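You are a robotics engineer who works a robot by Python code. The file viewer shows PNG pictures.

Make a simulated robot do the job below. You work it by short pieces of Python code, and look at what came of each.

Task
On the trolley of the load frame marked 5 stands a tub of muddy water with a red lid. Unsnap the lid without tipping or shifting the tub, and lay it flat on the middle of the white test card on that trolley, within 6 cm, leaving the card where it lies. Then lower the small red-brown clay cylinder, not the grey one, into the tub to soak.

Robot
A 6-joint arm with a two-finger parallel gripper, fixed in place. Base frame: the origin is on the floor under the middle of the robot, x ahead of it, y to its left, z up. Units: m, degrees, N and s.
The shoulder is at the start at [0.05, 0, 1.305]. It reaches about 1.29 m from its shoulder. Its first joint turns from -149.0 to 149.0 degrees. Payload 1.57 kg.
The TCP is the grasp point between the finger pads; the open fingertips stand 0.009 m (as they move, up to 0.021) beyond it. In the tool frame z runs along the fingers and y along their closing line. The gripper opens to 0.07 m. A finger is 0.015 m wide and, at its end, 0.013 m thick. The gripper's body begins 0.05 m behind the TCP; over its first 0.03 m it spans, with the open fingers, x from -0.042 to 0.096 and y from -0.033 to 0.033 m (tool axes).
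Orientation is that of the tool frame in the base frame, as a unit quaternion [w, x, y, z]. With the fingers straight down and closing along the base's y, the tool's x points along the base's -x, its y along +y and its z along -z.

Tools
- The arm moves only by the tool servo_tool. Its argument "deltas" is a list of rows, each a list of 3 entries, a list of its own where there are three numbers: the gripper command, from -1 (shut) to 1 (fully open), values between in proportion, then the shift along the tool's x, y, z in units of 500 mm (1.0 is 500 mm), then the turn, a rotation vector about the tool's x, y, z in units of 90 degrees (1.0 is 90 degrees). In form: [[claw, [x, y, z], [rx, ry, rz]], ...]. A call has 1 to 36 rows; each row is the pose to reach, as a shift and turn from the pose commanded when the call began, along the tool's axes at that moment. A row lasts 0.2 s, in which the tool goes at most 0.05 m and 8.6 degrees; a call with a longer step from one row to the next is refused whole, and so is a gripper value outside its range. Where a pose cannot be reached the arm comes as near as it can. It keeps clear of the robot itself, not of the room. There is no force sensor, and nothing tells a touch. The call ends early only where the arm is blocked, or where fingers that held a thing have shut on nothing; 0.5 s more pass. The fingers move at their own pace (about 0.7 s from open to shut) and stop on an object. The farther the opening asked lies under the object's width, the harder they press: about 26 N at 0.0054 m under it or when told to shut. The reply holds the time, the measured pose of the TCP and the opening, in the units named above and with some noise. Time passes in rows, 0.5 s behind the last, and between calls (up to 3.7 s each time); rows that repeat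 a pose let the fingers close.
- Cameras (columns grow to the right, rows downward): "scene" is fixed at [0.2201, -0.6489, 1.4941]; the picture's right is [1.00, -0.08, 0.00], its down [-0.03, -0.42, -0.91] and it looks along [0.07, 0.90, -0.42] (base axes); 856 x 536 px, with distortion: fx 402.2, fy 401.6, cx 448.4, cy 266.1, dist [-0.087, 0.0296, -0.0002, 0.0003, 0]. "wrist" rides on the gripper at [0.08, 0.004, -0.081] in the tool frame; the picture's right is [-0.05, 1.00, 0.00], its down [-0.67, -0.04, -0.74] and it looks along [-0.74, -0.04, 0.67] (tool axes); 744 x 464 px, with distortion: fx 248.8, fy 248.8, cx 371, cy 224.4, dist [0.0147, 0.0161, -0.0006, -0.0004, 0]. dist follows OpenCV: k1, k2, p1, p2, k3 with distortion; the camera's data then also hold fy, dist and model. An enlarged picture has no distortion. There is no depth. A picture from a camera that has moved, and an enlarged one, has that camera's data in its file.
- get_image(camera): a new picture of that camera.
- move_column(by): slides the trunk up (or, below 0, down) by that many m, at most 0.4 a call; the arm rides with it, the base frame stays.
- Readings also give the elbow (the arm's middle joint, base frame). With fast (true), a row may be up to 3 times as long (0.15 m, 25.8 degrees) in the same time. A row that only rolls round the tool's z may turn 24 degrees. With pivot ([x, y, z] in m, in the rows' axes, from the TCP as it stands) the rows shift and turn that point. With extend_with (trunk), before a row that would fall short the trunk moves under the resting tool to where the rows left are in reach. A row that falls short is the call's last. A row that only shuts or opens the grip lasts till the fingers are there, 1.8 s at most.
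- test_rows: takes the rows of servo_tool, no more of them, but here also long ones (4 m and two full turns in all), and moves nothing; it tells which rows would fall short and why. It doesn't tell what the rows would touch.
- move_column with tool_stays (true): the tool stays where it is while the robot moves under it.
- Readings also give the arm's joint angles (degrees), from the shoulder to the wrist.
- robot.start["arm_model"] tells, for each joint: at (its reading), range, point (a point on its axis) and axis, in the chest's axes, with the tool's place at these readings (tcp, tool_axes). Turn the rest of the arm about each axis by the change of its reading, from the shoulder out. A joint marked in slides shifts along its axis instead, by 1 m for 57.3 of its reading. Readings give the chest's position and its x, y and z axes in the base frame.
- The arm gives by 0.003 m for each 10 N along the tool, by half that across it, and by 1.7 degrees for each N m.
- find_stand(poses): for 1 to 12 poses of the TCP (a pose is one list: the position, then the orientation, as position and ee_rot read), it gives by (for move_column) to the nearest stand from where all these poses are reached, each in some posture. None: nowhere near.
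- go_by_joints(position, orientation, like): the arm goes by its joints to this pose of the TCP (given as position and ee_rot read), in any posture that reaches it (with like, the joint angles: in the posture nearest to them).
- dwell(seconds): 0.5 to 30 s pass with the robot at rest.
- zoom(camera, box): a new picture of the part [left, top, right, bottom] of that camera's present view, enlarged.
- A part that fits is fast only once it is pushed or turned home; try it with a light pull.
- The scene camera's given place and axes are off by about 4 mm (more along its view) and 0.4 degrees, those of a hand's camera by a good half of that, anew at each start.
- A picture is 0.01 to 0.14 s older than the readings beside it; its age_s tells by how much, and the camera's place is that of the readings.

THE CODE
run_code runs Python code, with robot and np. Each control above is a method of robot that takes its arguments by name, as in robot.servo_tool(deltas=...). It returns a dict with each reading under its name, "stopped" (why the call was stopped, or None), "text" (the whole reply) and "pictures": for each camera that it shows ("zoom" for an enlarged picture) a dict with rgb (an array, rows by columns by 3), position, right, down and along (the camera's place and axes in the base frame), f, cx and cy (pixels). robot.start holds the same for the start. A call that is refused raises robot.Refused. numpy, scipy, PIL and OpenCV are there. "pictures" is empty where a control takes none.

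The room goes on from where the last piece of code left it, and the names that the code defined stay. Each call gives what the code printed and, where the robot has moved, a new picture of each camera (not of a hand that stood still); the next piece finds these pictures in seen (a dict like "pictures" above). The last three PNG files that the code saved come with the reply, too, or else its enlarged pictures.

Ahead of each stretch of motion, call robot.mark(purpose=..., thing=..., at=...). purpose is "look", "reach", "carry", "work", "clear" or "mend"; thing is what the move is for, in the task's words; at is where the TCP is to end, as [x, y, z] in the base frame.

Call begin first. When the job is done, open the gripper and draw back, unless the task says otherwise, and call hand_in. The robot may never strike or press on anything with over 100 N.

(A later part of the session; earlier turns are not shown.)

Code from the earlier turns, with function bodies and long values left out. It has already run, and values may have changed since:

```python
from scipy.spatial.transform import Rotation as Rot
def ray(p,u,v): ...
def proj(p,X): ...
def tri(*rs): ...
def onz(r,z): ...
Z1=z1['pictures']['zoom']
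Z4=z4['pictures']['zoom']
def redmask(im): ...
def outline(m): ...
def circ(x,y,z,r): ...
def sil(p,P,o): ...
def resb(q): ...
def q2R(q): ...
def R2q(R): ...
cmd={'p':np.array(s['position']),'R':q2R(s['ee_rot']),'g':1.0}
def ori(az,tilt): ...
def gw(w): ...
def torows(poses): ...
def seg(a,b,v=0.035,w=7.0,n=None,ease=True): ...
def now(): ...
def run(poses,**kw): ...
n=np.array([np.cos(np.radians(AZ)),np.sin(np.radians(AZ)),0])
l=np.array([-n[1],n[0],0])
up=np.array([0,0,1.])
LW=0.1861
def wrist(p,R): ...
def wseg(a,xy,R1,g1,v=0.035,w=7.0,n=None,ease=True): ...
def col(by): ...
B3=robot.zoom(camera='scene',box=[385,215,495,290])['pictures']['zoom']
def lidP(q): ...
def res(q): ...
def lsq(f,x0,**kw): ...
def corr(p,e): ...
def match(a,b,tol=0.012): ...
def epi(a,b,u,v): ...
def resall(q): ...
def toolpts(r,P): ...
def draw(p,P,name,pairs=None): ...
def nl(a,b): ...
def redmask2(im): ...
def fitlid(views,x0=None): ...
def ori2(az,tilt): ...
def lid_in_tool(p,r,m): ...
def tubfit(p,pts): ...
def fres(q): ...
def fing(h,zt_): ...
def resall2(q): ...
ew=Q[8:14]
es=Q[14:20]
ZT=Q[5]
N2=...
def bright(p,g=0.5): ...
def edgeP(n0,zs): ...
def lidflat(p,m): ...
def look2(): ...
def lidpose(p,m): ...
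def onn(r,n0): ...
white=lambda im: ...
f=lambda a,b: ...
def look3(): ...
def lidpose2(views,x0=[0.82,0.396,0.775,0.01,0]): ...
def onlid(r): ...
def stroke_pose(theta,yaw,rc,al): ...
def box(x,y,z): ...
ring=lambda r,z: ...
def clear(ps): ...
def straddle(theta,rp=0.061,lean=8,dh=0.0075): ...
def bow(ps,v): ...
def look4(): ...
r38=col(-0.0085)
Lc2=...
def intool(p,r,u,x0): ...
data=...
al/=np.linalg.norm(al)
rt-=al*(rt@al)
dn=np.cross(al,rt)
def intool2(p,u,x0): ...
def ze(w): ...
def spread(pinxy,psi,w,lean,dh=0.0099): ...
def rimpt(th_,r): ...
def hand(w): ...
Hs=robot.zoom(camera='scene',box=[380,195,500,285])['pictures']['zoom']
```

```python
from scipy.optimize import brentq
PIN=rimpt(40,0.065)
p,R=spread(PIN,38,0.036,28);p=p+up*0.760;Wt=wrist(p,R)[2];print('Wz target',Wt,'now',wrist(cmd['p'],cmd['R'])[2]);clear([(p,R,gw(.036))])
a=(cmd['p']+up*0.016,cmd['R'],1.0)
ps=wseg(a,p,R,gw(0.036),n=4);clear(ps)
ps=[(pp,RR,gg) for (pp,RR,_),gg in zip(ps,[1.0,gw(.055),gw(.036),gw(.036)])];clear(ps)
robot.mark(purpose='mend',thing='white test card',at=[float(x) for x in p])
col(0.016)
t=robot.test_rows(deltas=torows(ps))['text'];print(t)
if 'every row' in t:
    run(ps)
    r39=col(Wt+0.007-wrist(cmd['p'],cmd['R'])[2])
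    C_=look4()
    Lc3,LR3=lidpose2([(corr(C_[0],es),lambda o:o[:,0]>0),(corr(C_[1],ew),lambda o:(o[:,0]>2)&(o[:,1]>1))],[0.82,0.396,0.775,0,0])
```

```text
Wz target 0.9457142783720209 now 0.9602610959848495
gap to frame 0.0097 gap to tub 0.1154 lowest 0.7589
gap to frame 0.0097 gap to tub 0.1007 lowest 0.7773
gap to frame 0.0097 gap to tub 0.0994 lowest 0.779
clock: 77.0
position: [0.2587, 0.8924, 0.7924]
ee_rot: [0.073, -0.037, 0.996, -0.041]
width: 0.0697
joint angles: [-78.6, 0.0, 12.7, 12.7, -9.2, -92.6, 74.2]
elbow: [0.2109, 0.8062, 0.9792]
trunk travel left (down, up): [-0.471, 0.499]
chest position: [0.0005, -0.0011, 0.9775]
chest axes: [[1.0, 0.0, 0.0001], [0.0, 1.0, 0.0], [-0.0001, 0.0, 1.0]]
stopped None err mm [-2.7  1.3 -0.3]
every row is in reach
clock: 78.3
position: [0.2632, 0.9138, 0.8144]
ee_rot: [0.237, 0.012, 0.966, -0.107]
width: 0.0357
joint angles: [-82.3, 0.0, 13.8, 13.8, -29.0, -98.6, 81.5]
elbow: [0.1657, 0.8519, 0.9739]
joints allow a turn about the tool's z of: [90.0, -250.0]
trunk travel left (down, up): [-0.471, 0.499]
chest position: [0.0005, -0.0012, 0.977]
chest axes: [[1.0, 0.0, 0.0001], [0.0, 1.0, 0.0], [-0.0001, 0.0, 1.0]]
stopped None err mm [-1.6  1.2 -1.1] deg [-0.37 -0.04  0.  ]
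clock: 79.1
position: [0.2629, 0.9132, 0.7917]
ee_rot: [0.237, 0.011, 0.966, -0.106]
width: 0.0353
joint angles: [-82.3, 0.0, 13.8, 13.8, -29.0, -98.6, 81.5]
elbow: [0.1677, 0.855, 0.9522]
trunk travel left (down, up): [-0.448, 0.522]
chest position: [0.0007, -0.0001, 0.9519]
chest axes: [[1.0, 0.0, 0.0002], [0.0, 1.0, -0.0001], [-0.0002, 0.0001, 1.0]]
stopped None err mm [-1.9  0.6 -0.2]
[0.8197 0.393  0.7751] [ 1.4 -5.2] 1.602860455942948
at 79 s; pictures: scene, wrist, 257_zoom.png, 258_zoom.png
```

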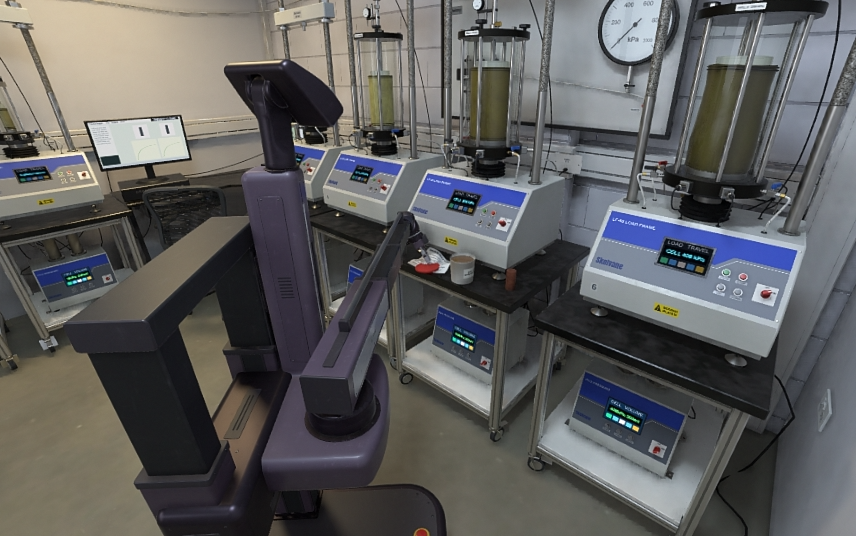

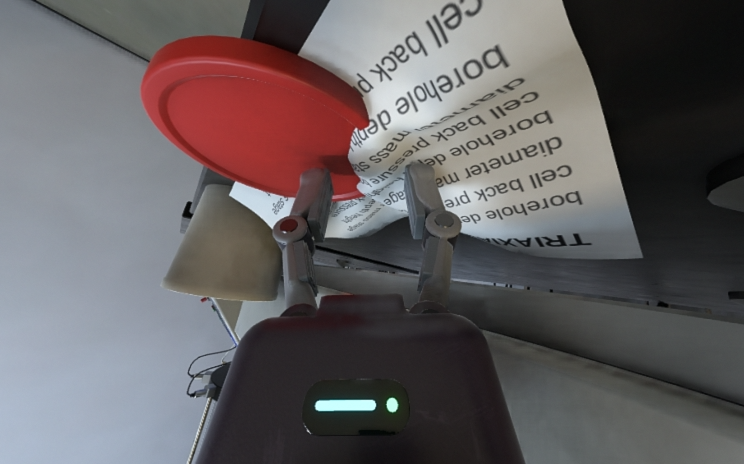

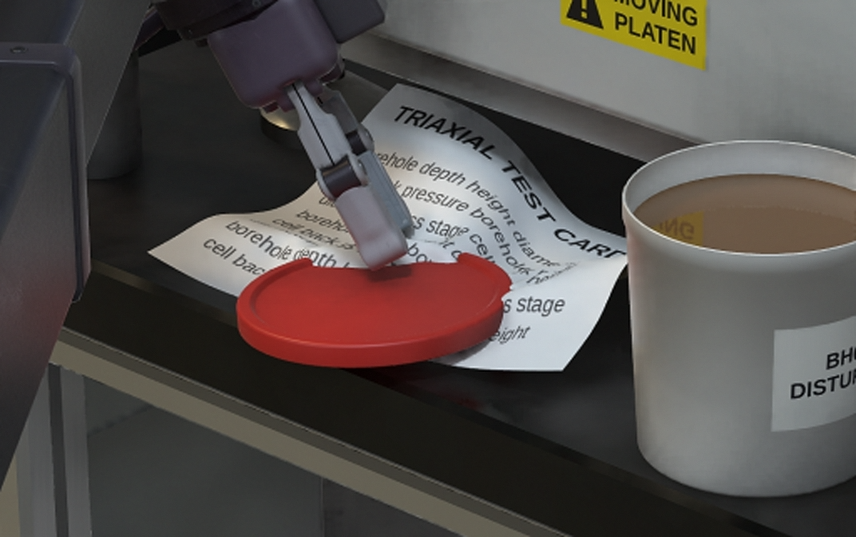

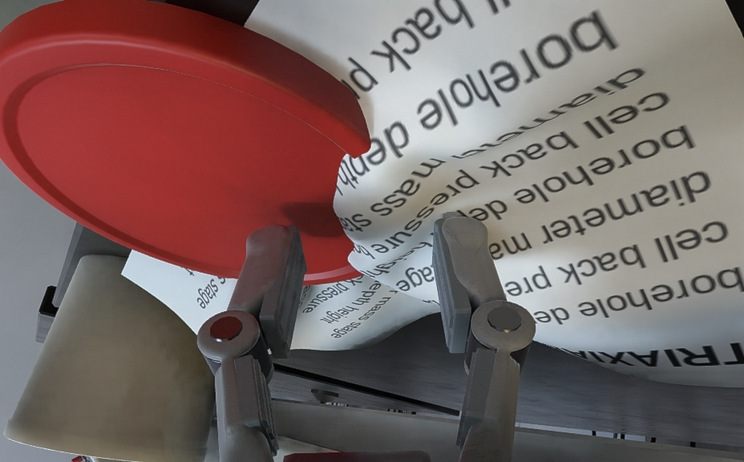

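```python
robot.mark(purpose='mend',thing='red lid',at=[float(x) for x in cmd['p']-up*0.0088])
r40=col(-0.0088)
D_=look4()
def sp(w,psi=38,dh=0.0099,Wz=None):
    Wz=Wt if Wz is None else Wz
    f=lambda a:wrist(*spread(PIN,psi,w,a,dh))[2]+0.760-Wz
    a=brentq(f,10,45);p,R=spread(PIN,psi,w,a,dh)
    p[2]=wrist(cmd['p'],cmd['R'])[2]+R.apply([0,0,LW])[2]
    return p,R,a
for w_ in (0.036,0.04,0.044,0.048,0.052,0.056): 
    p,R,a=sp(w_);print(w_,round(a,2),np.round((p-cmd['p'])*1000,1))
```

```text
clock: 79.8
position: [0.2621, 0.9132, 0.7844]
ee_rot: [0.238, 0.012, 0.965, -0.106]
width: 0.0366
joint angles: [-82.4, 0.0, 13.8, 13.8, -29.2, -98.5, 81.6]
elbow: [0.1619, 0.854, 0.9443]
trunk travel left (down, up): [-0.439, 0.531]
chest position: [-0.001, -0.0005, 0.9444]
chest axes: [[1.0, 0.0, 0.0005], [0.0, 1.0, 0.0014], [-0.0005, -0.0014, 1.0]]
stopped None err mm [-2.7  0.6  1.3]
0.036 28.0 [0. 0. 0.]
0.04 27.98 [ 0.1 -2.4 -0.6]
0.044 27.8 [ 0.4 -4.9 -1.3]
0.048 27.49 [ 0.7 -7.2 -2.1]
0.052 27.03 [ 1.1 -9.6 -3. ]
0.056 26.42 [  1.6 -12.   -4.2]
at 80 s; pictures: scene, wrist, 261_zoom.png, 262_zoom.png
```

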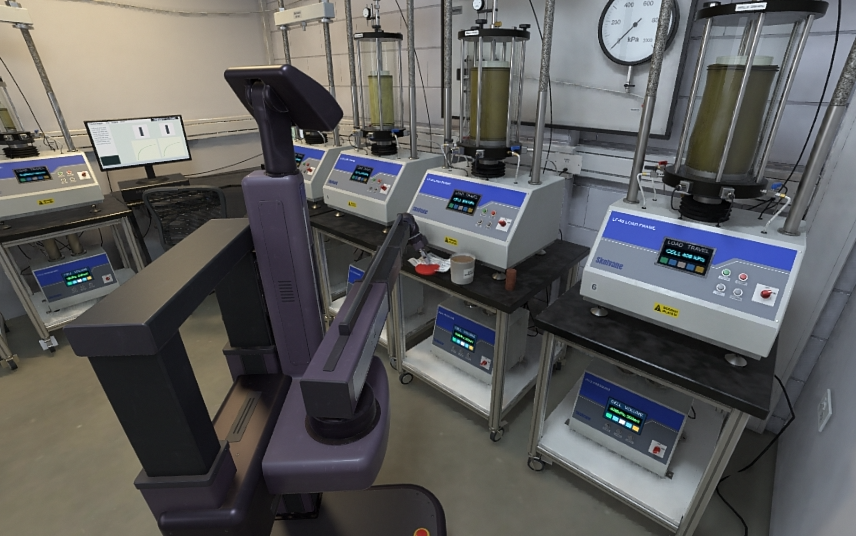

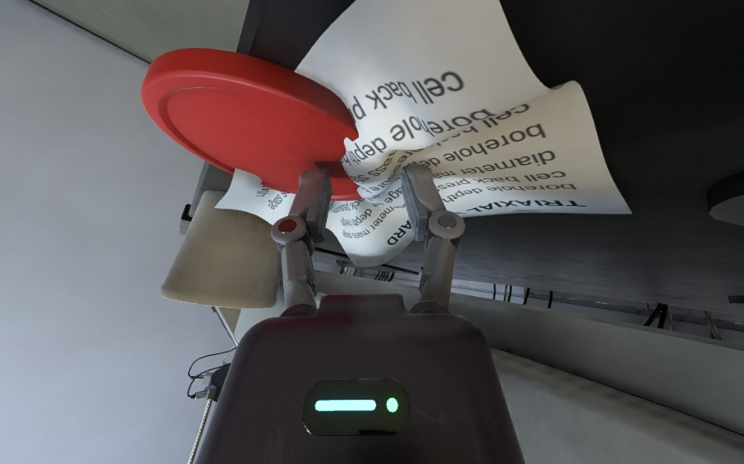

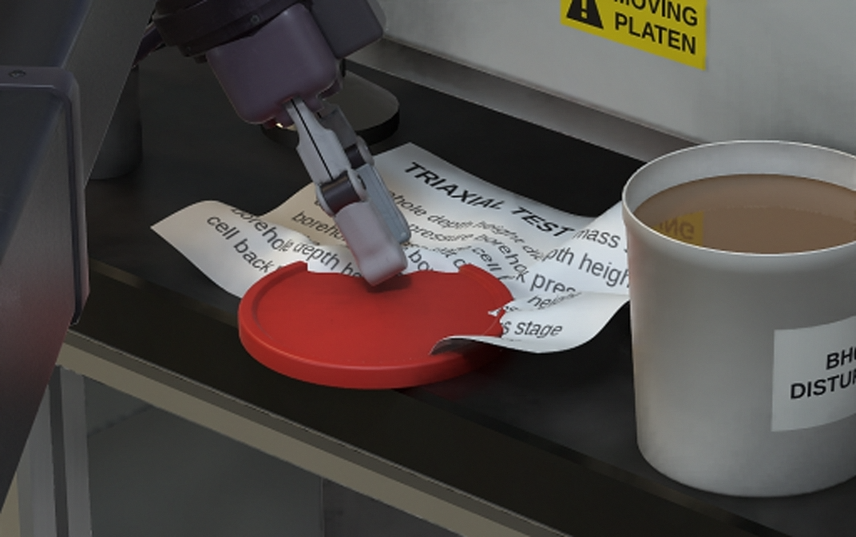

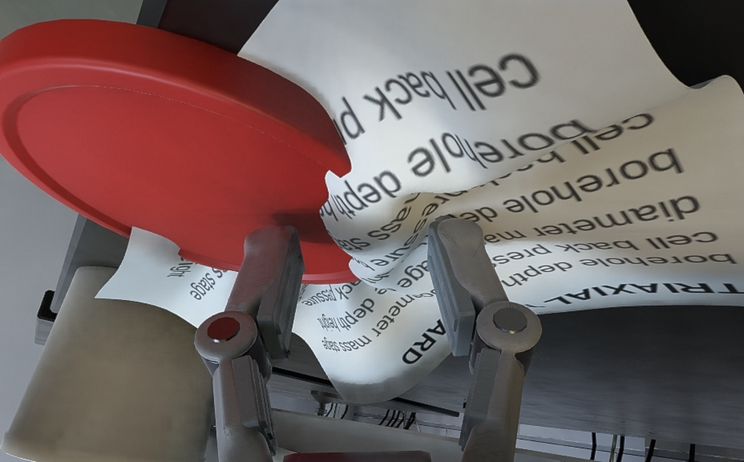

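```python
ws=[0.040,0.044,0.048,0.052]
ps=[];gprev=gw(0.036)
for w_ in ws:
    p,R,a=sp(w_);ps.append((p,R,gprev));gprev=gw(w_)
ps.append((p,R,gprev))
robot.mark(purpose='mend',thing='red lid',at=[float(x) for x in p])
r41=run(ps)
E_=look4()
Lc3,LR3=lidpose2([(corr(E_[0],es),lambda o:o[:,0]>0),(corr(E_[1],ew),lambda o:(o[:,0]>2)&(o[:,1]>1))],[0.81,0.385,0.77,0,0])
```

```text
clock: 81.0
position: [0.2634, 0.9043, 0.7809]
ee_rot: [0.23, 0.019, 0.969, -0.083]
width: 0.0536
joint angles: [-82.0, 0.0, 13.3, 13.3, -27.7, -96.1, 82.7]
elbow: [0.1696, 0.8384, 0.944]
joints allow a turn about the tool's z of: [90.0, -250.0]
trunk travel left (down, up): [-0.439, 0.531]
chest position: [0.0004, -0.0001, 0.9434]
chest axes: [[1.0, 0.0, 0.0003], [0.0, 1.0, 0.0004], [-0.0003, -0.0004, 1.0]]
stopped None err mm [-2.5  1.3  0.8] deg [-0.12 -0.03 -0.1 ]
[0.8124 0.3895 0.7697] [0.3 0.4] 3.372135101886479
at 81 s; pictures: scene, wrist, 265_zoom.png, 266_zoom.png
```

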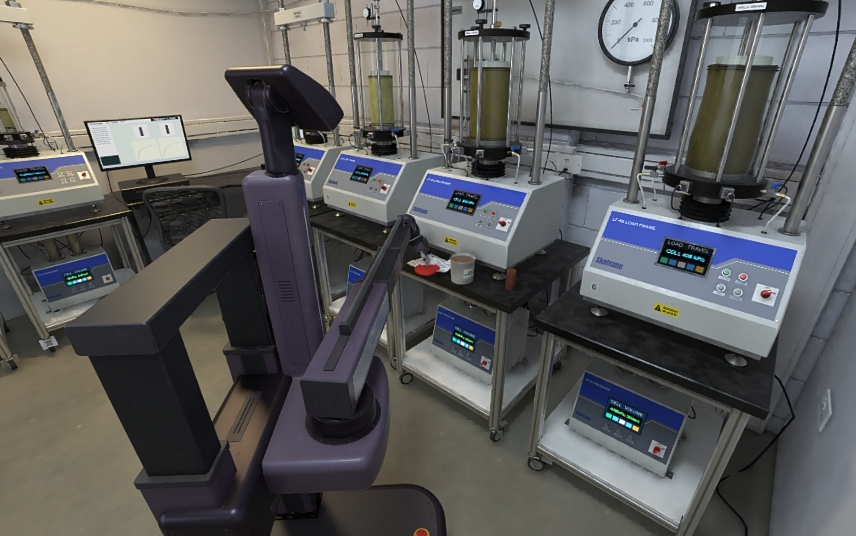

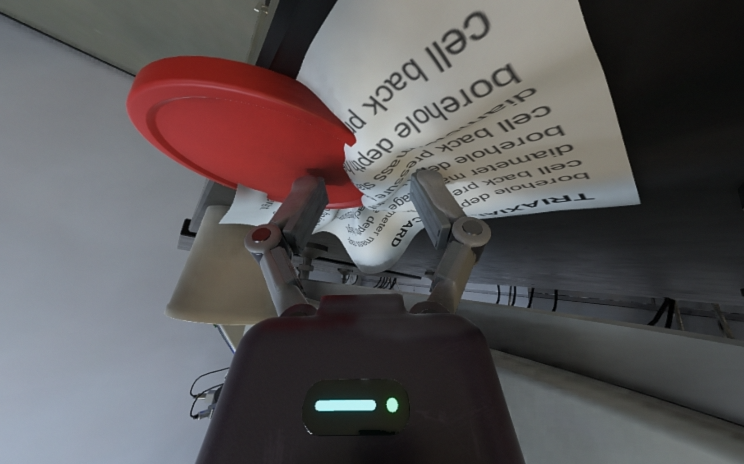

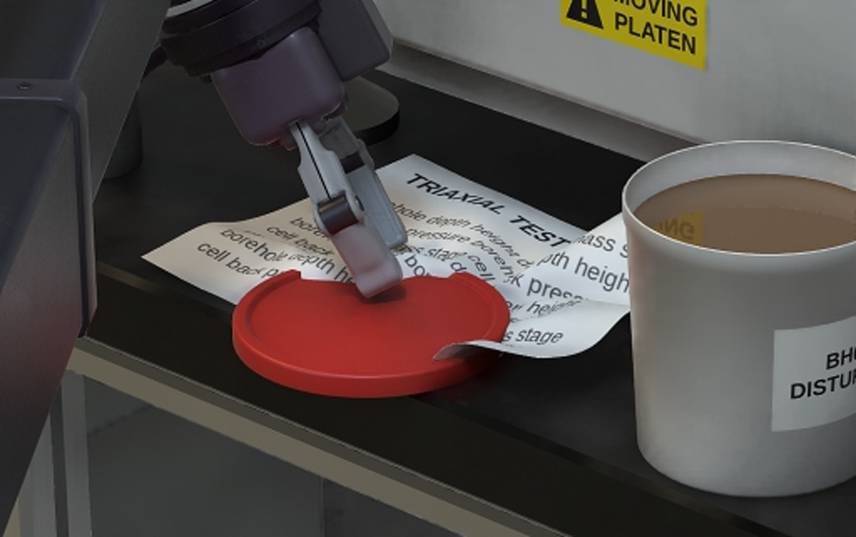

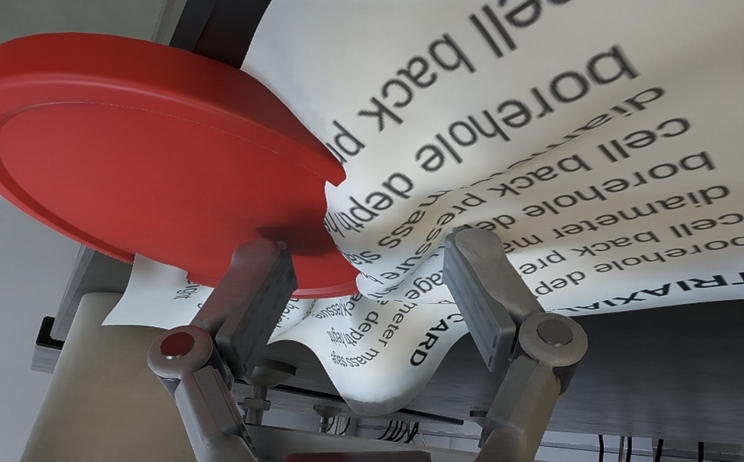

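```python
E_=look4()
sc1=corr(Z1,es)
g_=tri(ray(sc1,119,155),ray(corr(Z4,ew),722,42))[0];print('grey',g_@n,g_@l,g_[2]);g_=onz(ray(sc1,119,155),ZT+0.076);print('grey',g_@n,g_@l)
f_=onz(ray(corr(N2,es),272,97),ZT+0.008);print('foot',f_@n,f_@l,'r',59/N2['f']*((f_-N2['position'])@N2['along']))
Lc3,LR3=lidpose2([(corr(E_[0],es),lambda o:o[:,0]>0)],[0.812,0.389,0.77,0,0])
Lc3,LR3=lidpose2([(corr(E_[0],es),lambda o:o[:,0]>0),(corr(E_[1],ew),lambda o:(o[:,0]>2)&(o[:,1]>1))],[0.81,0.385,0.77,0,0])
E2_=robot.zoom(camera='scene',box=[412,252,456,280])['pictures']['zoom']
Lc=Lc3;nz=LR3.apply(up)
for u in [(298,271),(345,283),(420,277),(463,273),(503,340),(435,355)]: print(u,onlid(ray(corr(E_[0],es),*u)))
```

```text
grey 0.8680274310548768 0.5842786355693975 0.8374637700172172
grey 0.8687953335846321 0.5860949669804708
foot 0.952072006069451 0.5334181279316922 r 0.028670673899058453
[0.8226 0.3994 0.7628] [-0.5 -0.2] 1.1479563351189581
[0.812  0.3891 0.7697] [0.3 0.4] 2.6126222121698697
(298, 271) (array([0.8243, 0.4369, 0.77  ]), 76, np.float64(0.0493))
(345, 283) (array([0.8277, 0.416 , 0.7698]), 60, np.float64(0.0311))
(420, 277) (array([0.8502, 0.3976, 0.7696]), 13, np.float64(0.0391))
(463, 273) (array([0.8635, 0.3873, 0.7694]), -2, np.float64(0.0515))
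(503, 340) (array([0.8277, 0.3383, 0.7692]), -73, np.float64(0.0532))
(435, 355) (array([0.8018, 0.3495, 0.7695]), -104, np.float64(0.041))
at 85 s; pictures: 268_zoom.png, 269_zoom.png, 270_zoom.png
```

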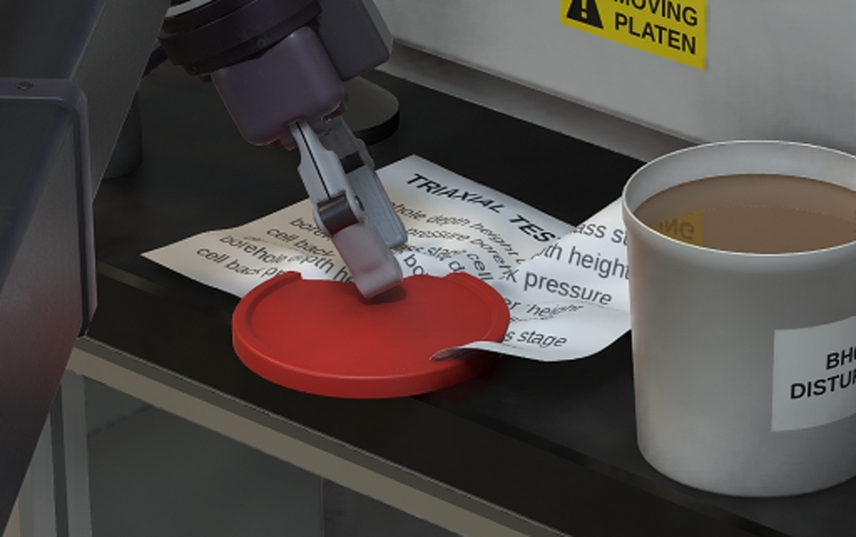

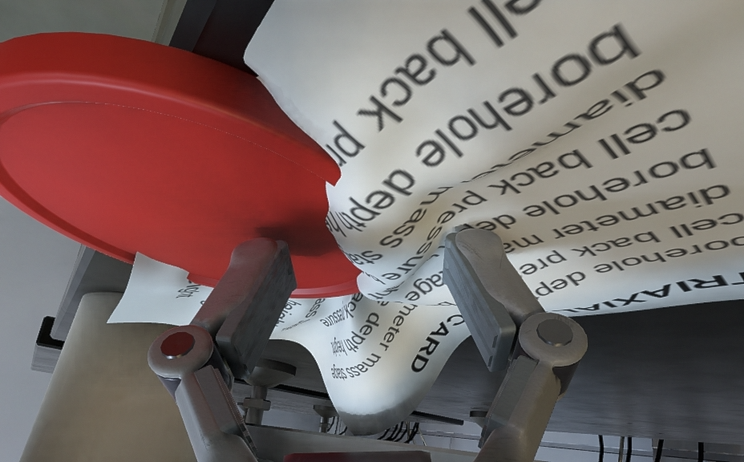

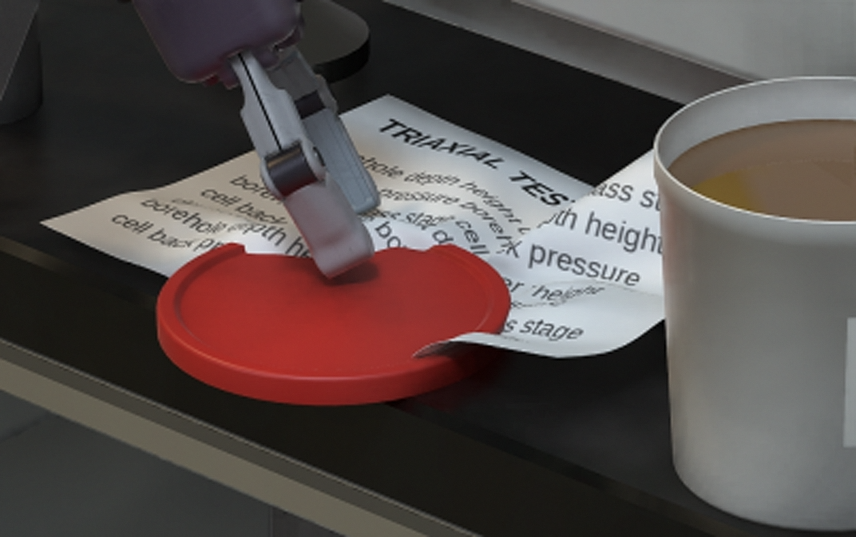

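```python
def yawabout(a,c,deg,shift,N):
    p0,R0,g0=a;out=[]
    for i in range(1,N+1):
        t=i/N;t=0.5*t+0.5*(3*t*t-2*t**3);Rz=Rot.from_rotvec(up*deg*t,degrees=True)
        out.append((c+Rz.apply(p0-c)+shift*t,Rz*R0,g0))
    return out
a=(cmd['p']+up*0.0025,cmd['R'],cmd['g'])
ps=yawabout(a,Lc3,35,n*0.018-l*0.004,7);clear(ps)
robot.mark(purpose='mend',thing='white test card',at=[float(x) for x in ps[-1][0]])
col(0.0025)
t=robot.test_rows(deltas=torows(ps))['text'];print(t)
if 'every row' in t:
    r42=run(ps)
def look5():
    return robot.zoom(camera='scene',box=[395,240,470,288])['pictures']['zoom'],robot.zoom(camera='wrist',box=[100,0,644,340])['pictures']['zoom']
F_=look5()
Lc4,LR4=lidpose2([(corr(F_[0],es),lambda o:o[:,0]>0),(corr(F_[1],ew),lambda o:(o[:,0]>2)&(o[:,1]>1))],[0.825,0.385,0.77,0,0])
```

```text
gap to frame 0.015 gap to tub 0.1057 lowest 0.7597
clock: 85.6
position: [0.264, 0.9039, 0.7817]
ee_rot: [0.231, 0.019, 0.969, -0.083]
width: 0.0527
joint angles: [-82.0, 0.0, 13.3, 13.3, -27.8, -96.2, 82.7]
elbow: [0.166, 0.8364, 0.9452]
trunk travel left (down, up): [-0.441, 0.529]
chest position: [-0.0004, 0.0004, 0.9444]
chest axes: [[1.0, 0.0, 0.0003], [0.0, 1.0, 0.0002], [-0.0003, -0.0002, 1.0]]
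stopped None err mm [-1.9  0.9 -0.9]
every row is in reach
clock: 87.4
position: [0.2542, 0.9096, 0.7829]
ee_rot: [0.245, -0.274, 0.93, -0.008]
width: 0.0526
joint angles: [-82.4, 0.0, 11.9, 11.9, -26.7, -79.6, 52.1]
elbow: [0.1566, 0.7872, 0.9438]
joints allow a turn about the tool's z of: [120.0, -220.0]
trunk travel left (down, up): [-0.441, 0.529]
chest position: [0.0005, -0.0006, 0.946]
chest axes: [[1.0, 0.0, 0.0002], [0.0, 1.0, 0.0001], [-0.0002, -0.0001, 1.0]]
stopped None err mm [-2.3  1.1  0.3] deg [-0.33 -0.17 -0.12]
[0.8244 0.3828 0.7704] [-0.6 -0.1] 0.85205836721543
at 87 s; pictures: scene, wrist, 274_zoom.png, 275_zoom.png
```

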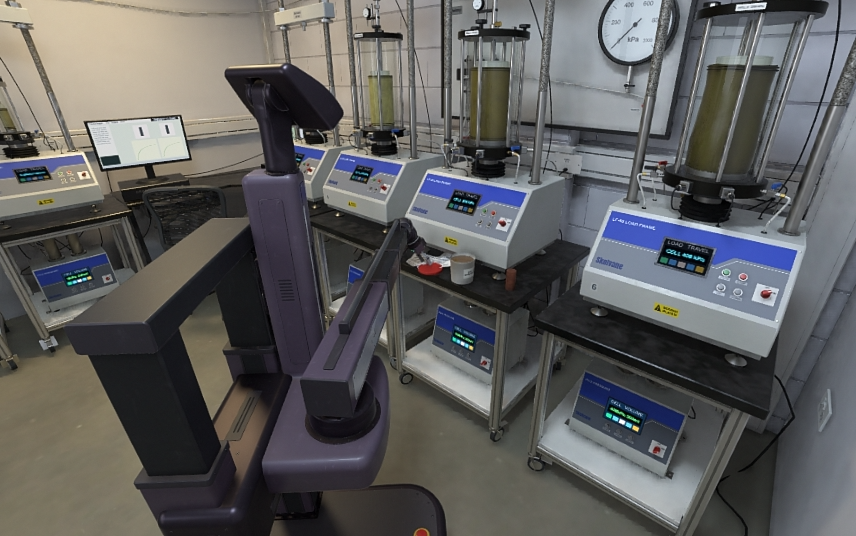

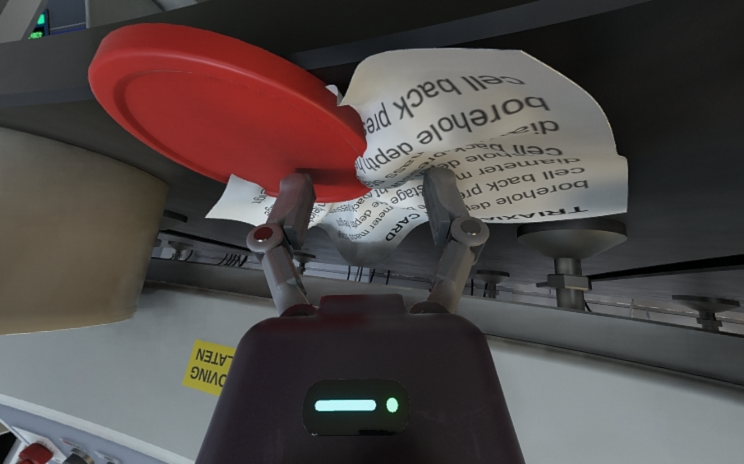

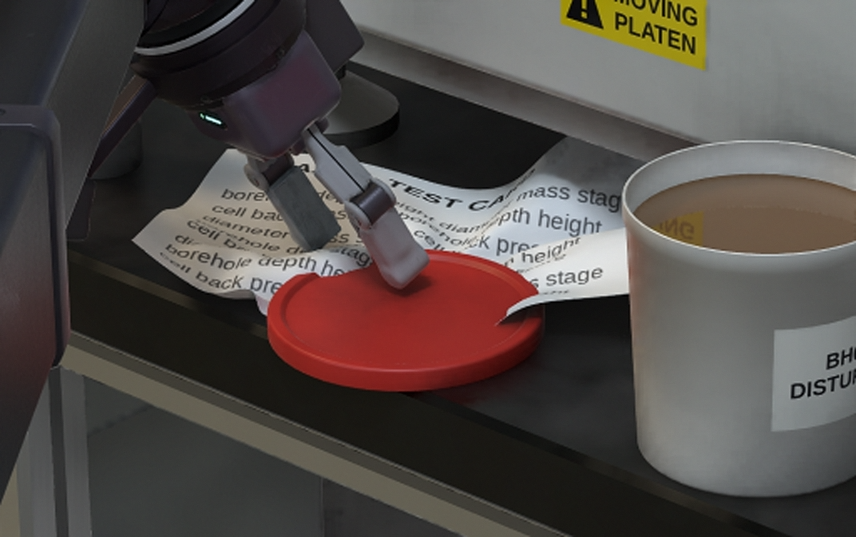

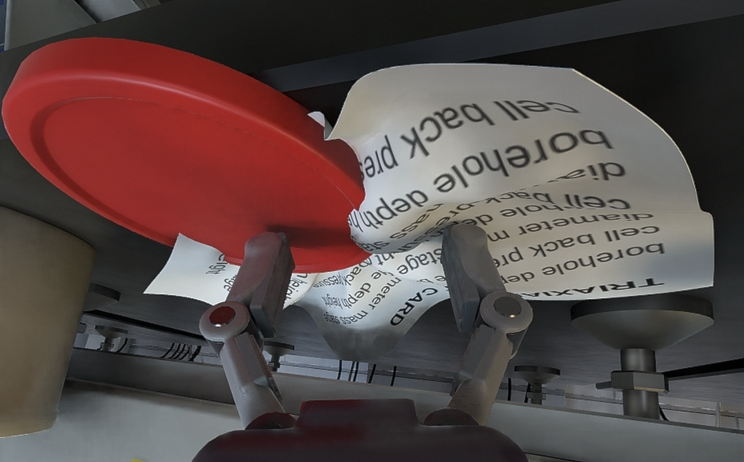

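```python
ps=yawabout(now(),Lc4,35,n*0.024+l*0.004,7);clear(ps)
robot.mark(purpose='mend',thing='white test card',at=[float(x) for x in ps[-1][0]])
t=robot.test_rows(deltas=torows(ps))['text'];print(t)
if 'every row' in t:
    r43=run(ps)
G_=look5()
Lc5,LR5=lidpose2([(corr(G_[0],es),lambda o:o[:,0]>0),(corr(G_[1],ew),lambda o:(o[:,0]>2)&(o[:,1]>1))],[0.845,0.385,0.77,0,0])
```

```text
gap to frame 0.0315 gap to tub 0.1098 lowest 0.7597
every row is in reach
clock: 89.3
position: [0.2469, 0.9115, 0.7838]
ee_rot: [0.238, -0.54, 0.804, 0.067]
width: 0.0526
joint angles: [-80.6, 0.0, 10.7, 10.7, -15.6, -65.7, 16.1]
elbow: [0.1735, 0.7459, 0.9457]
joints allow a turn about the tool's z of: [150.0, -180.0]
trunk travel left (down, up): [-0.441, 0.529]
chest position: [0.0005, -0.0006, 0.946]
chest axes: [[1.0, 0.0, 0.0002], [0.0, 1.0, 0.0001], [-0.0002, -0.0001, 1.0]]
stopped None err mm [-2.1  0.7  1.2] deg [-0.27 -0.43 -0.05]
[0.8476 0.3866 0.7699] [ 0.1 -0.2] 2.047085153633226
at 89 s; pictures: scene, wrist, 279_zoom.png, 280_zoom.png
```

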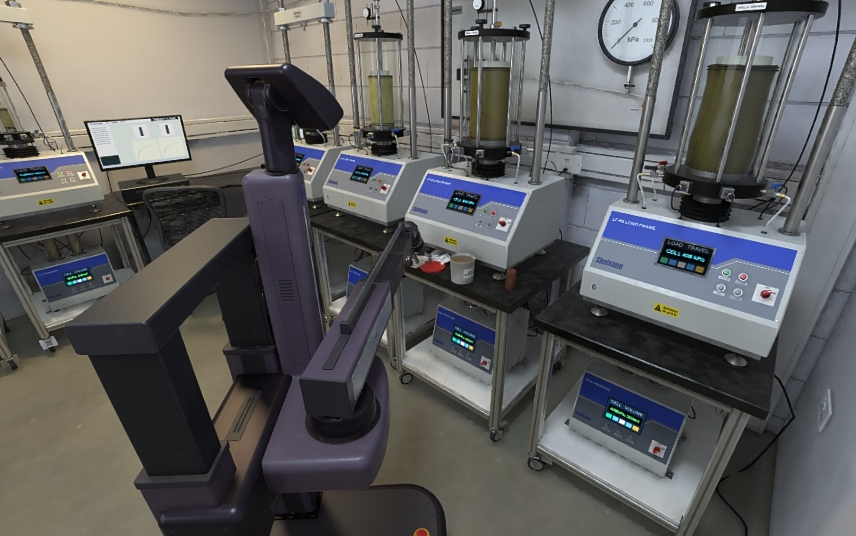

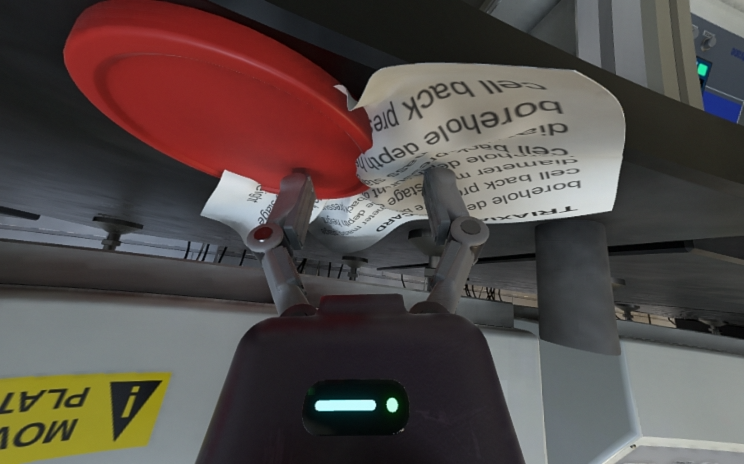

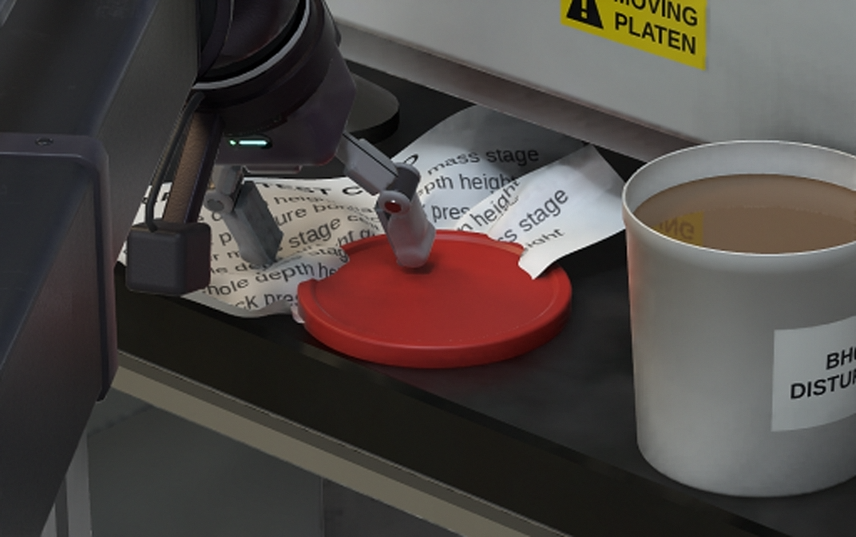

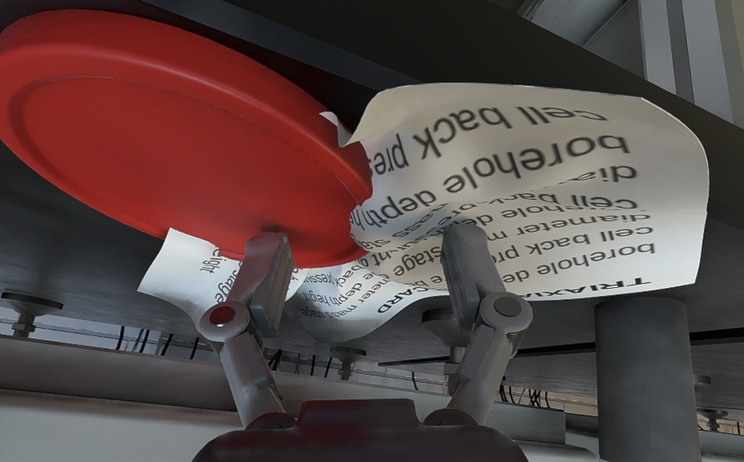

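```python
Lc2=Lc5.copy()
TH=66;PSI=70
p,R=spread(rimpt(TH,0.052+0.003+0.013+0.004+0.009),PSI,0.004,30,0.002);p=p+up*0.760;Wt=wrist(p,R)[2];print('Wz target',Wt,'now',wrist(cmd['p'],cmd['R'])[2]);clear([(p,R,gw(.004))])
a=(cmd['p']+up*0.04,cmd['R'],cmd['g'])
ps=wseg(a,p,R,gw(0.004),n=6)
ps=[(pp,RR,gw(0.004)) for (pp,RR,_) in ps];clear(ps)
robot.mark(purpose='mend',thing='red lid',at=[float(x) for x in ps[-1][0]])
col(0.04)
t=robot.test_rows(deltas=torows(ps))['text'];print(t)
if 'every row' in t:
    r44=run(ps)
H_=look5()
Lc6,LR6=lidpose2([(corr(H_[0],es),lambda o:o[:,0]>0),(corr(H_[1],ew),lambda o:(o[:,0]>2)&(o[:,1]>1))],[0.845,0.385,0.775,0,0])
```

```text
Wz target 0.9418042864716699 now 0.9464142783720207
gap to frame 0.002 gap to tub 0.1606 lowest 0.759
gap to frame 0.0008 gap to tub 0.128 lowest 0.8
clock: 90.3
position: [0.2467, 0.9116, 0.8239]
ee_rot: [0.237, -0.541, 0.804, 0.067]
width: 0.052
joint angles: [-80.6, 0.0, 10.8, 10.7, -15.7, -65.8, 16.3]
elbow: [0.1692, 0.7473, 0.9872]
trunk travel left (down, up): [-0.481, 0.489]
chest position: [-0.0001, 0.0005, 0.9877]
chest axes: [[1.0, 0.0, 0.0002], [0.0, 1.0, 0.0002], [-0.0002, -0.0002, 1.0]]
stopped None err mm [-2.3  0.8  1.3]
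every row is in reach
clock: 92.0
position: [0.2544, 0.951, 0.8261]
ee_rot: [0.265, -0.244, 0.933, 0.01]
width: 0.0029
joint angles: [-83.0, 0.0, 12.9, 12.9, -28.6, -78.3, 56.8]
elbow: [0.15, 0.8269, 0.9836]
joints allow a turn about the tool's z of: [110.0, -220.0]
trunk travel left (down, up): [-0.481, 0.489]
chest position: [-0.0007, -0.0003, 0.9873]
chest axes: [[1.0, 0.0, 0.0002], [0.0, 1.0, 0.0], [-0.0002, 0.0, 1.0]]
stopped None err mm [-2.6  1.1 -0.2] deg [-0.23 -0.16  0.02]
[0.845  0.3862 0.7708] [0.6 0.4] 0.9540316167549912
at 92 s; pictures: scene, wrist, 285_zoom.png, 286_zoom.png
```

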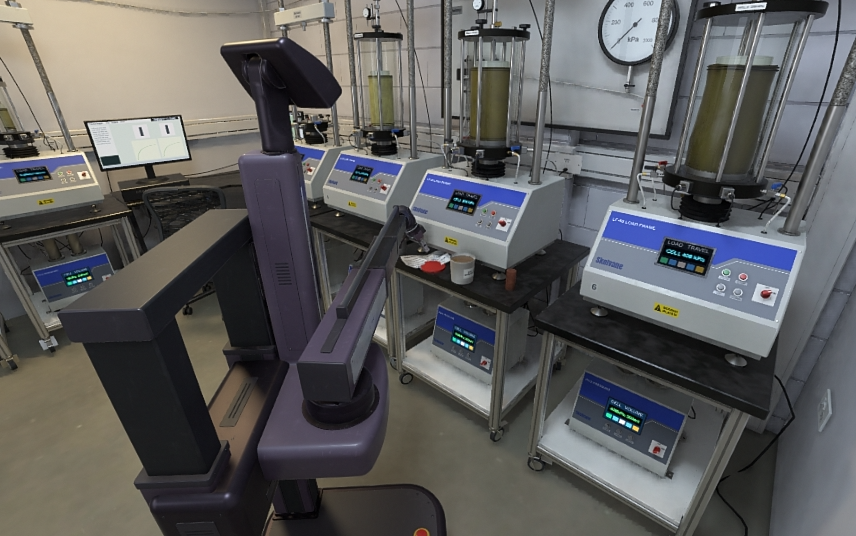

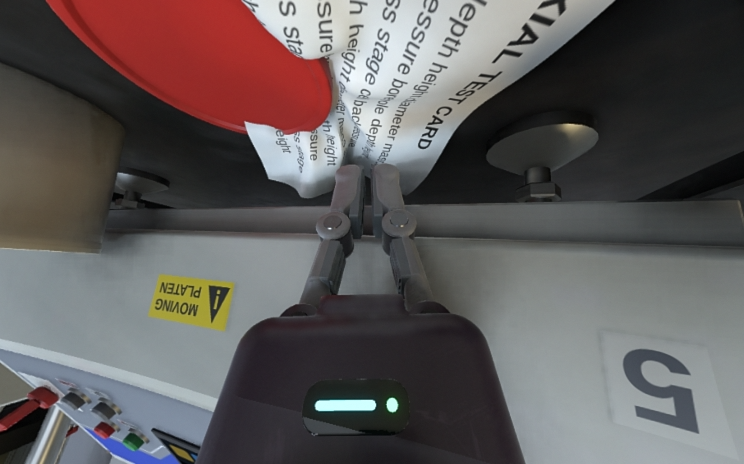

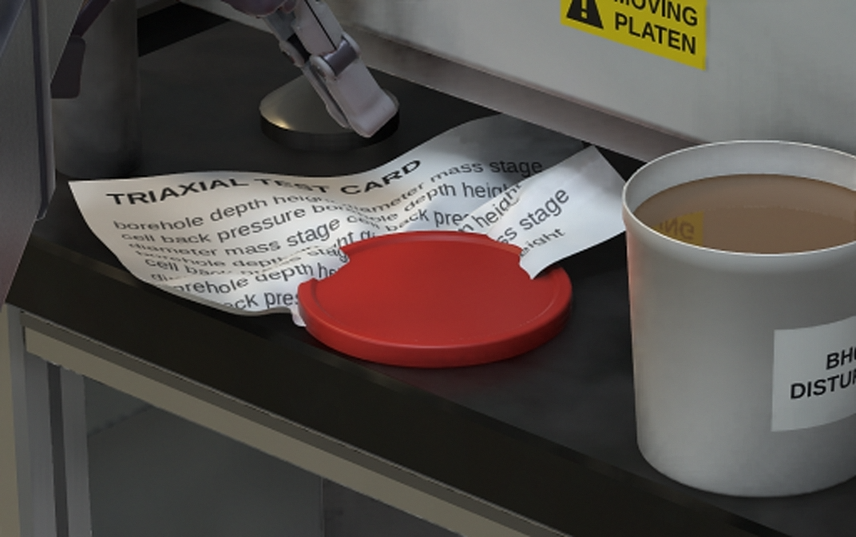

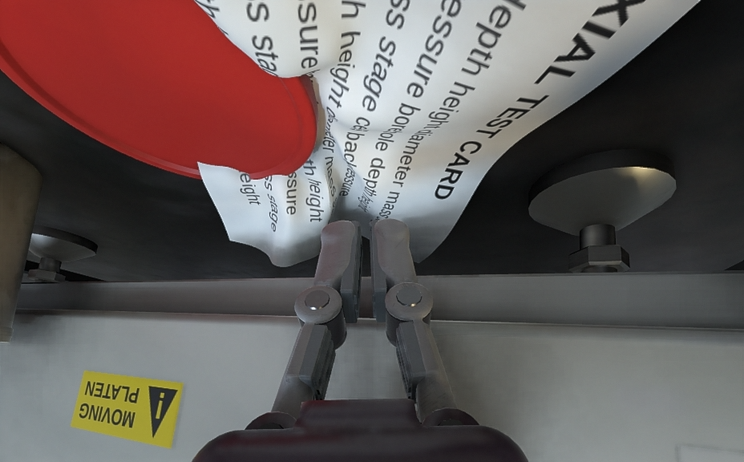

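```python
Lc=Lc6;nz=LR6.apply(up)
for u in [(300,78),(275,72),(205,10),(255,178),(200,163)]: print(u,onlid(ray(corr(H_[1],ew),*u)))
for u in [(345,247),(310,280),(490,236),(535,280)]: print(u,onlid(ray(corr(H_[0],es),*u)))
Lc2=(Lc5+Lc6)/2
for TH,PSI,le in [(62,68,34),(64,70,34),(60,68,35),(66,72,33)]:
    u=n*np.cos(np.radians(PSI))+l*np.sin(np.radians(PSI))
    PIN=rimpt(TH,0.0555)+u*(0.013+0.003+0.009)
    p,R=spread(PIN,PSI,0.003,le,0.002);p=p+up*0.760
    P=p+R.apply(hand(.003));gap=np.where(P[:,2]>0.80,0.895-P@n,1);i=np.argsort(gap)[:3]
    print(TH,PSI,le,wrist(p,R)[2].round(4),gap[i].round(4),hand(.003)[i].round(3).tolist(),P[i,2].round(3),'tips max n',(P[24:36]@n).max().round(4),'cam',P[:8,2].min().round(3),(P[:8]@n).max().round(3))
```

```text
(300, 78) (array([0.8494, 0.4396, 0.7711]), 85, np.float64(0.0536))
(275, 72) (array([0.8451, 0.4334, 0.7711]), 90, np.float64(0.0472))
(205, 10) (array([0.8238, 0.4279, 0.7713]), 117, np.float64(0.0468))
(255, 178) (array([0.8927, 0.3842, 0.7702]), -2, np.float64(0.0477))
(200, 163) (array([0.8753, 0.3671, 0.7703]), -32, np.float64(0.0358))
(345, 247) (array([0.8504, 0.4358, 0.7711]), 84, np.float64(0.0499))
(310, 280) (array([0.8189, 0.4259, 0.7713]), 123, np.float64(0.0476))
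(490, 236) (array([0.8949, 0.3998, 0.7703]), 15, np.float64(0.0517))
(535, 280) (array([0.8745, 0.3608, 0.7702]), -41, np.float64(0.0389))
62 68 34 0.9344 [0.0064 0.0182 0.0183] [[-0.043, 0.018, -0.055], [-0.02, 0.029, -0.05], [-0.008, 0.022, -0.024]] [0.848 0.83  0.803] tips max n 0.8942 cam 0.776 0.801
64 70 34 0.9344 [0.0096 0.0215 0.0218] [[-0.043, 0.018, -0.055], [-0.008, 0.022, -0.024], [-0.043, -0.018, -0.055]] [0.848 0.803 0.853] tips max n 0.8917 cam 0.776 0.797
60 68 35 0.9325 [0.0061 0.0173 0.0177] [[-0.043, 0.018, -0.055], [-0.008, 0.022, -0.024], [-0.02, 0.029, -0.05]] [0.848 0.803 0.83 ] tips max n 0.8958 cam 0.774 0.802
66 72 33 0.9363 [0.0113 0.0224 0.0241] [[-0.043, 0.018, -0.055], [-0.043, -0.018, -0.055], [-0.008, 0.022, -0.024]] [0.848 0.853 0.803] tips max n 0.8892 cam 0.778 0.794
at 92 s; pictures: none, as the robot has not moved
```

```python
TH,PSI,le=62,67,34
u=n*np.cos(np.radians(PSI))+l*np.sin(np.radians(PSI))
PIN=rimpt(TH,0.0555)+u*(0.013+0.003+0.009)
p,R=spread(PIN,PSI,0.003,le,0.002);p=p+up*0.760;Wt=wrist(p,R)[2]
ps=wseg(now(),p,R,cmd['g'],n=1);clear(ps)
robot.mark(purpose='mend',thing='red lid',at=[float(x) for x in p])
run(ps)
r45=col(Wt+0.005-wrist(cmd['p'],cmd['R'])[2])
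I_=look5()
I2_=robot.zoom(camera='wrist',box=[270,110,460,230])['pictures']['zoom']
```

```text
gap to frame -0.0008 gap to tub 0.1608 lowest 0.8109
clock: 92.5
position: [0.2559, 0.951, 0.8326]
ee_rot: [0.298, -0.222, 0.929, 0.006]
width: 0.0029
joint angles: [-83.6, 0.0, 12.9, 12.9, -32.9, -78.2, 60.3]
elbow: [0.1419, 0.8228, 0.9854]
joints allow a turn about the tool's z of: [110.0, -230.0]
trunk travel left (down, up): [-0.481, 0.489]
chest position: [-0.0006, -0.0001, 0.9873]
chest axes: [[1.0, 0.0, 0.0001], [0.0, 1.0, -0.0002], [-0.0001, 0.0002, 1.0]]
stopped None err mm [-2.   1.3 -0.7] deg [-0.24 -0.07 -0.14]
clock: 93.7
position: [0.2552, 0.9515, 0.7858]
ee_rot: [0.299, -0.222, 0.928, 0.006]
width: 0.0029
joint angles: [-83.7, 0.0, 12.9, 12.9, -33.0, -78.2, 60.3]
elbow: [0.1416, 0.8236, 0.9402]
trunk travel left (down, up): [-0.434, 0.536]
chest position: [-0.0004, -0.0005, 0.9401]
chest axes: [[1.0, 0.0, 0.0002], [0.0, 1.0, -0.0001], [-0.0002, 0.0001, 1.0]]
stopped None err mm [-2.7  1.8 -0.5]
at 94 s; pictures: scene, wrist, 290_zoom.png, 291_zoom.png, 292_zoom.png
```

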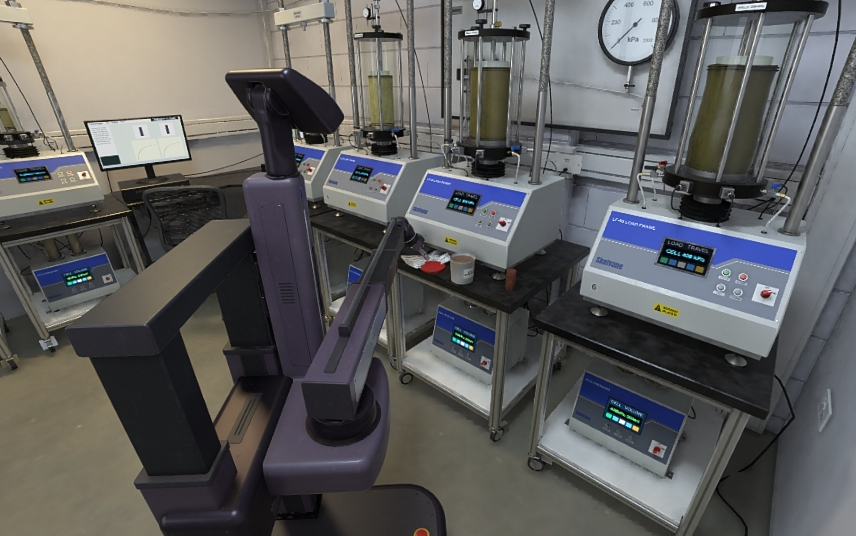

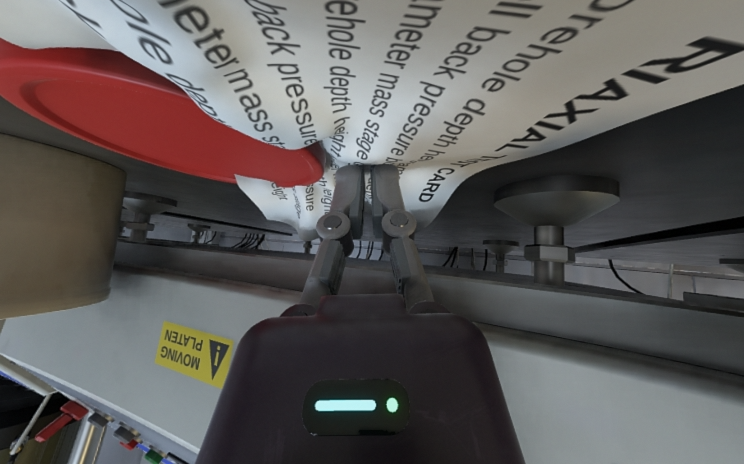

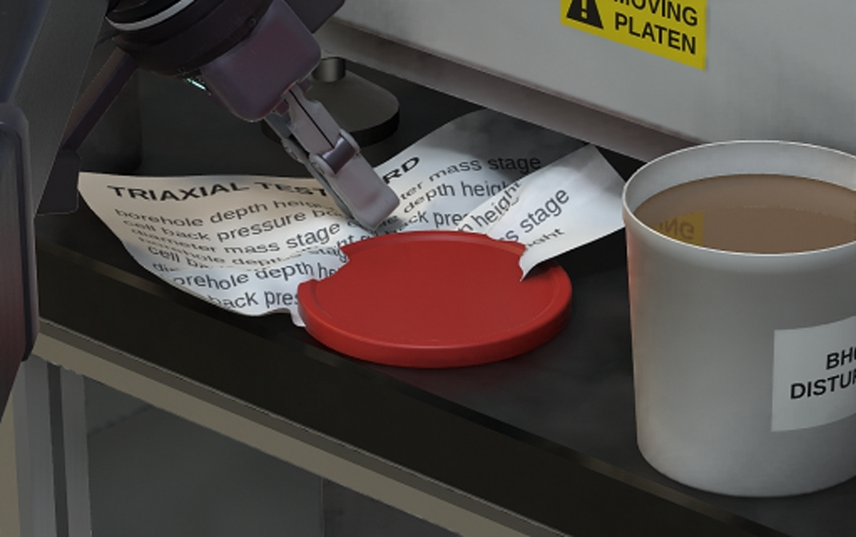

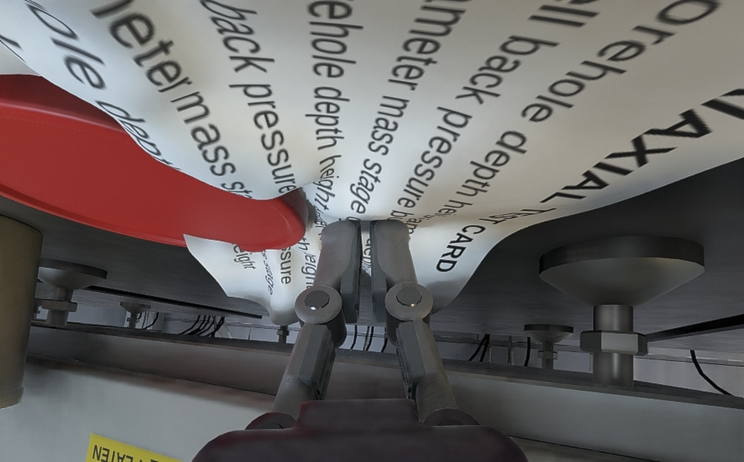

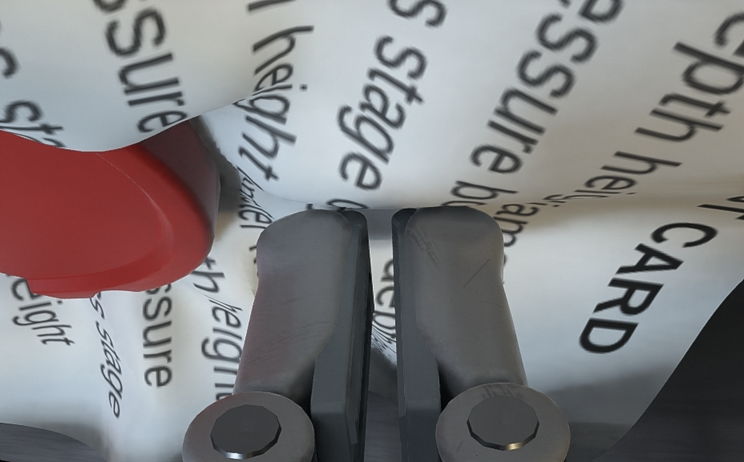

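```python
robot.mark(purpose='mend',thing='red lid',at=[float(x) for x in cmd['p']-up*0.0075-u*0.015])
r46=col(-0.0075)
ws=[0.008,0.013,0.018,0.023,0.028,0.033]
ps=[];gprev=cmd['g']
for w_ in ws:
    p,R,a=sp(w_,PSI,0.002);ps.append((p,R,gprev));gprev=gw(w_);print(w_,round(a,2))
ps.append((p,R,gprev));clear(ps)
r47=run(ps)
J_=look5()
J2_=robot.zoom(camera='wrist',box=[240,110,460,240])['pictures']['zoom']
Lc7,LR7=lidpose2([(corr(J_[0],es),lambda o:o[:,0]>0),(corr(J_[1],ew),lambda o:(o[:,0]>2)&(o[:,1]>1))],[0.837,0.365,0.772,0,0])
```

```text
clock: 94.3
position: [0.2552, 0.9515, 0.783]
ee_rot: [0.303, -0.222, 0.927, 0.008]
width: 0.0023
joint angles: [-83.7, 0.0, 12.9, 12.9, -33.3, -77.9, 60.5]
elbow: [0.1423, 0.8257, 0.9303]
trunk travel left (down, up): [-0.427, 0.543]
chest position: [-0.0012, -0.0015, 0.9326]
chest axes: [[1.0, 0.0, 0.0007], [0.0, 1.0, 0.0018], [-0.0007, -0.0018, 1.0]]
stopped None err mm [-2.7  1.8  4.2]
0.008 34.39
0.013 34.55
0.018 34.59
0.023 34.53
0.028 34.39
0.033 34.17
gap to frame 0.0076 gap to tub 0.1296 lowest 0.7563
clock: 96.3
position: [0.2623, 0.9352, 0.7788]
ee_rot: [0.295, -0.209, 0.931, 0.05]
width: 0.0328
joint angles: [-82.7, 0.0, 12.1, 12.1, -31.1, -73.7, 62.0]
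elbow: [0.1507, 0.7959, 0.9312]
joints allow a turn about the tool's z of: [110.0, -230.0]
trunk travel left (down, up): [-0.427, 0.543]
chest position: [0.0002, -0.0007, 0.9312]
chest axes: [[1.0, 0.0, 0.0004], [0.0, 1.0, 0.0004], [-0.0004, -0.0004, 1.0]]
stopped None err mm [-2.7  0.4  0.8] deg [-0.48 -0.62  0.01]
[0.8508 0.3853 0.7611] [-0.8 -1.4] 0.6927956533566204
at 96 s; pictures: scene, wrist, 296_zoom.png, 297_zoom.png, 298_zoom.png
```

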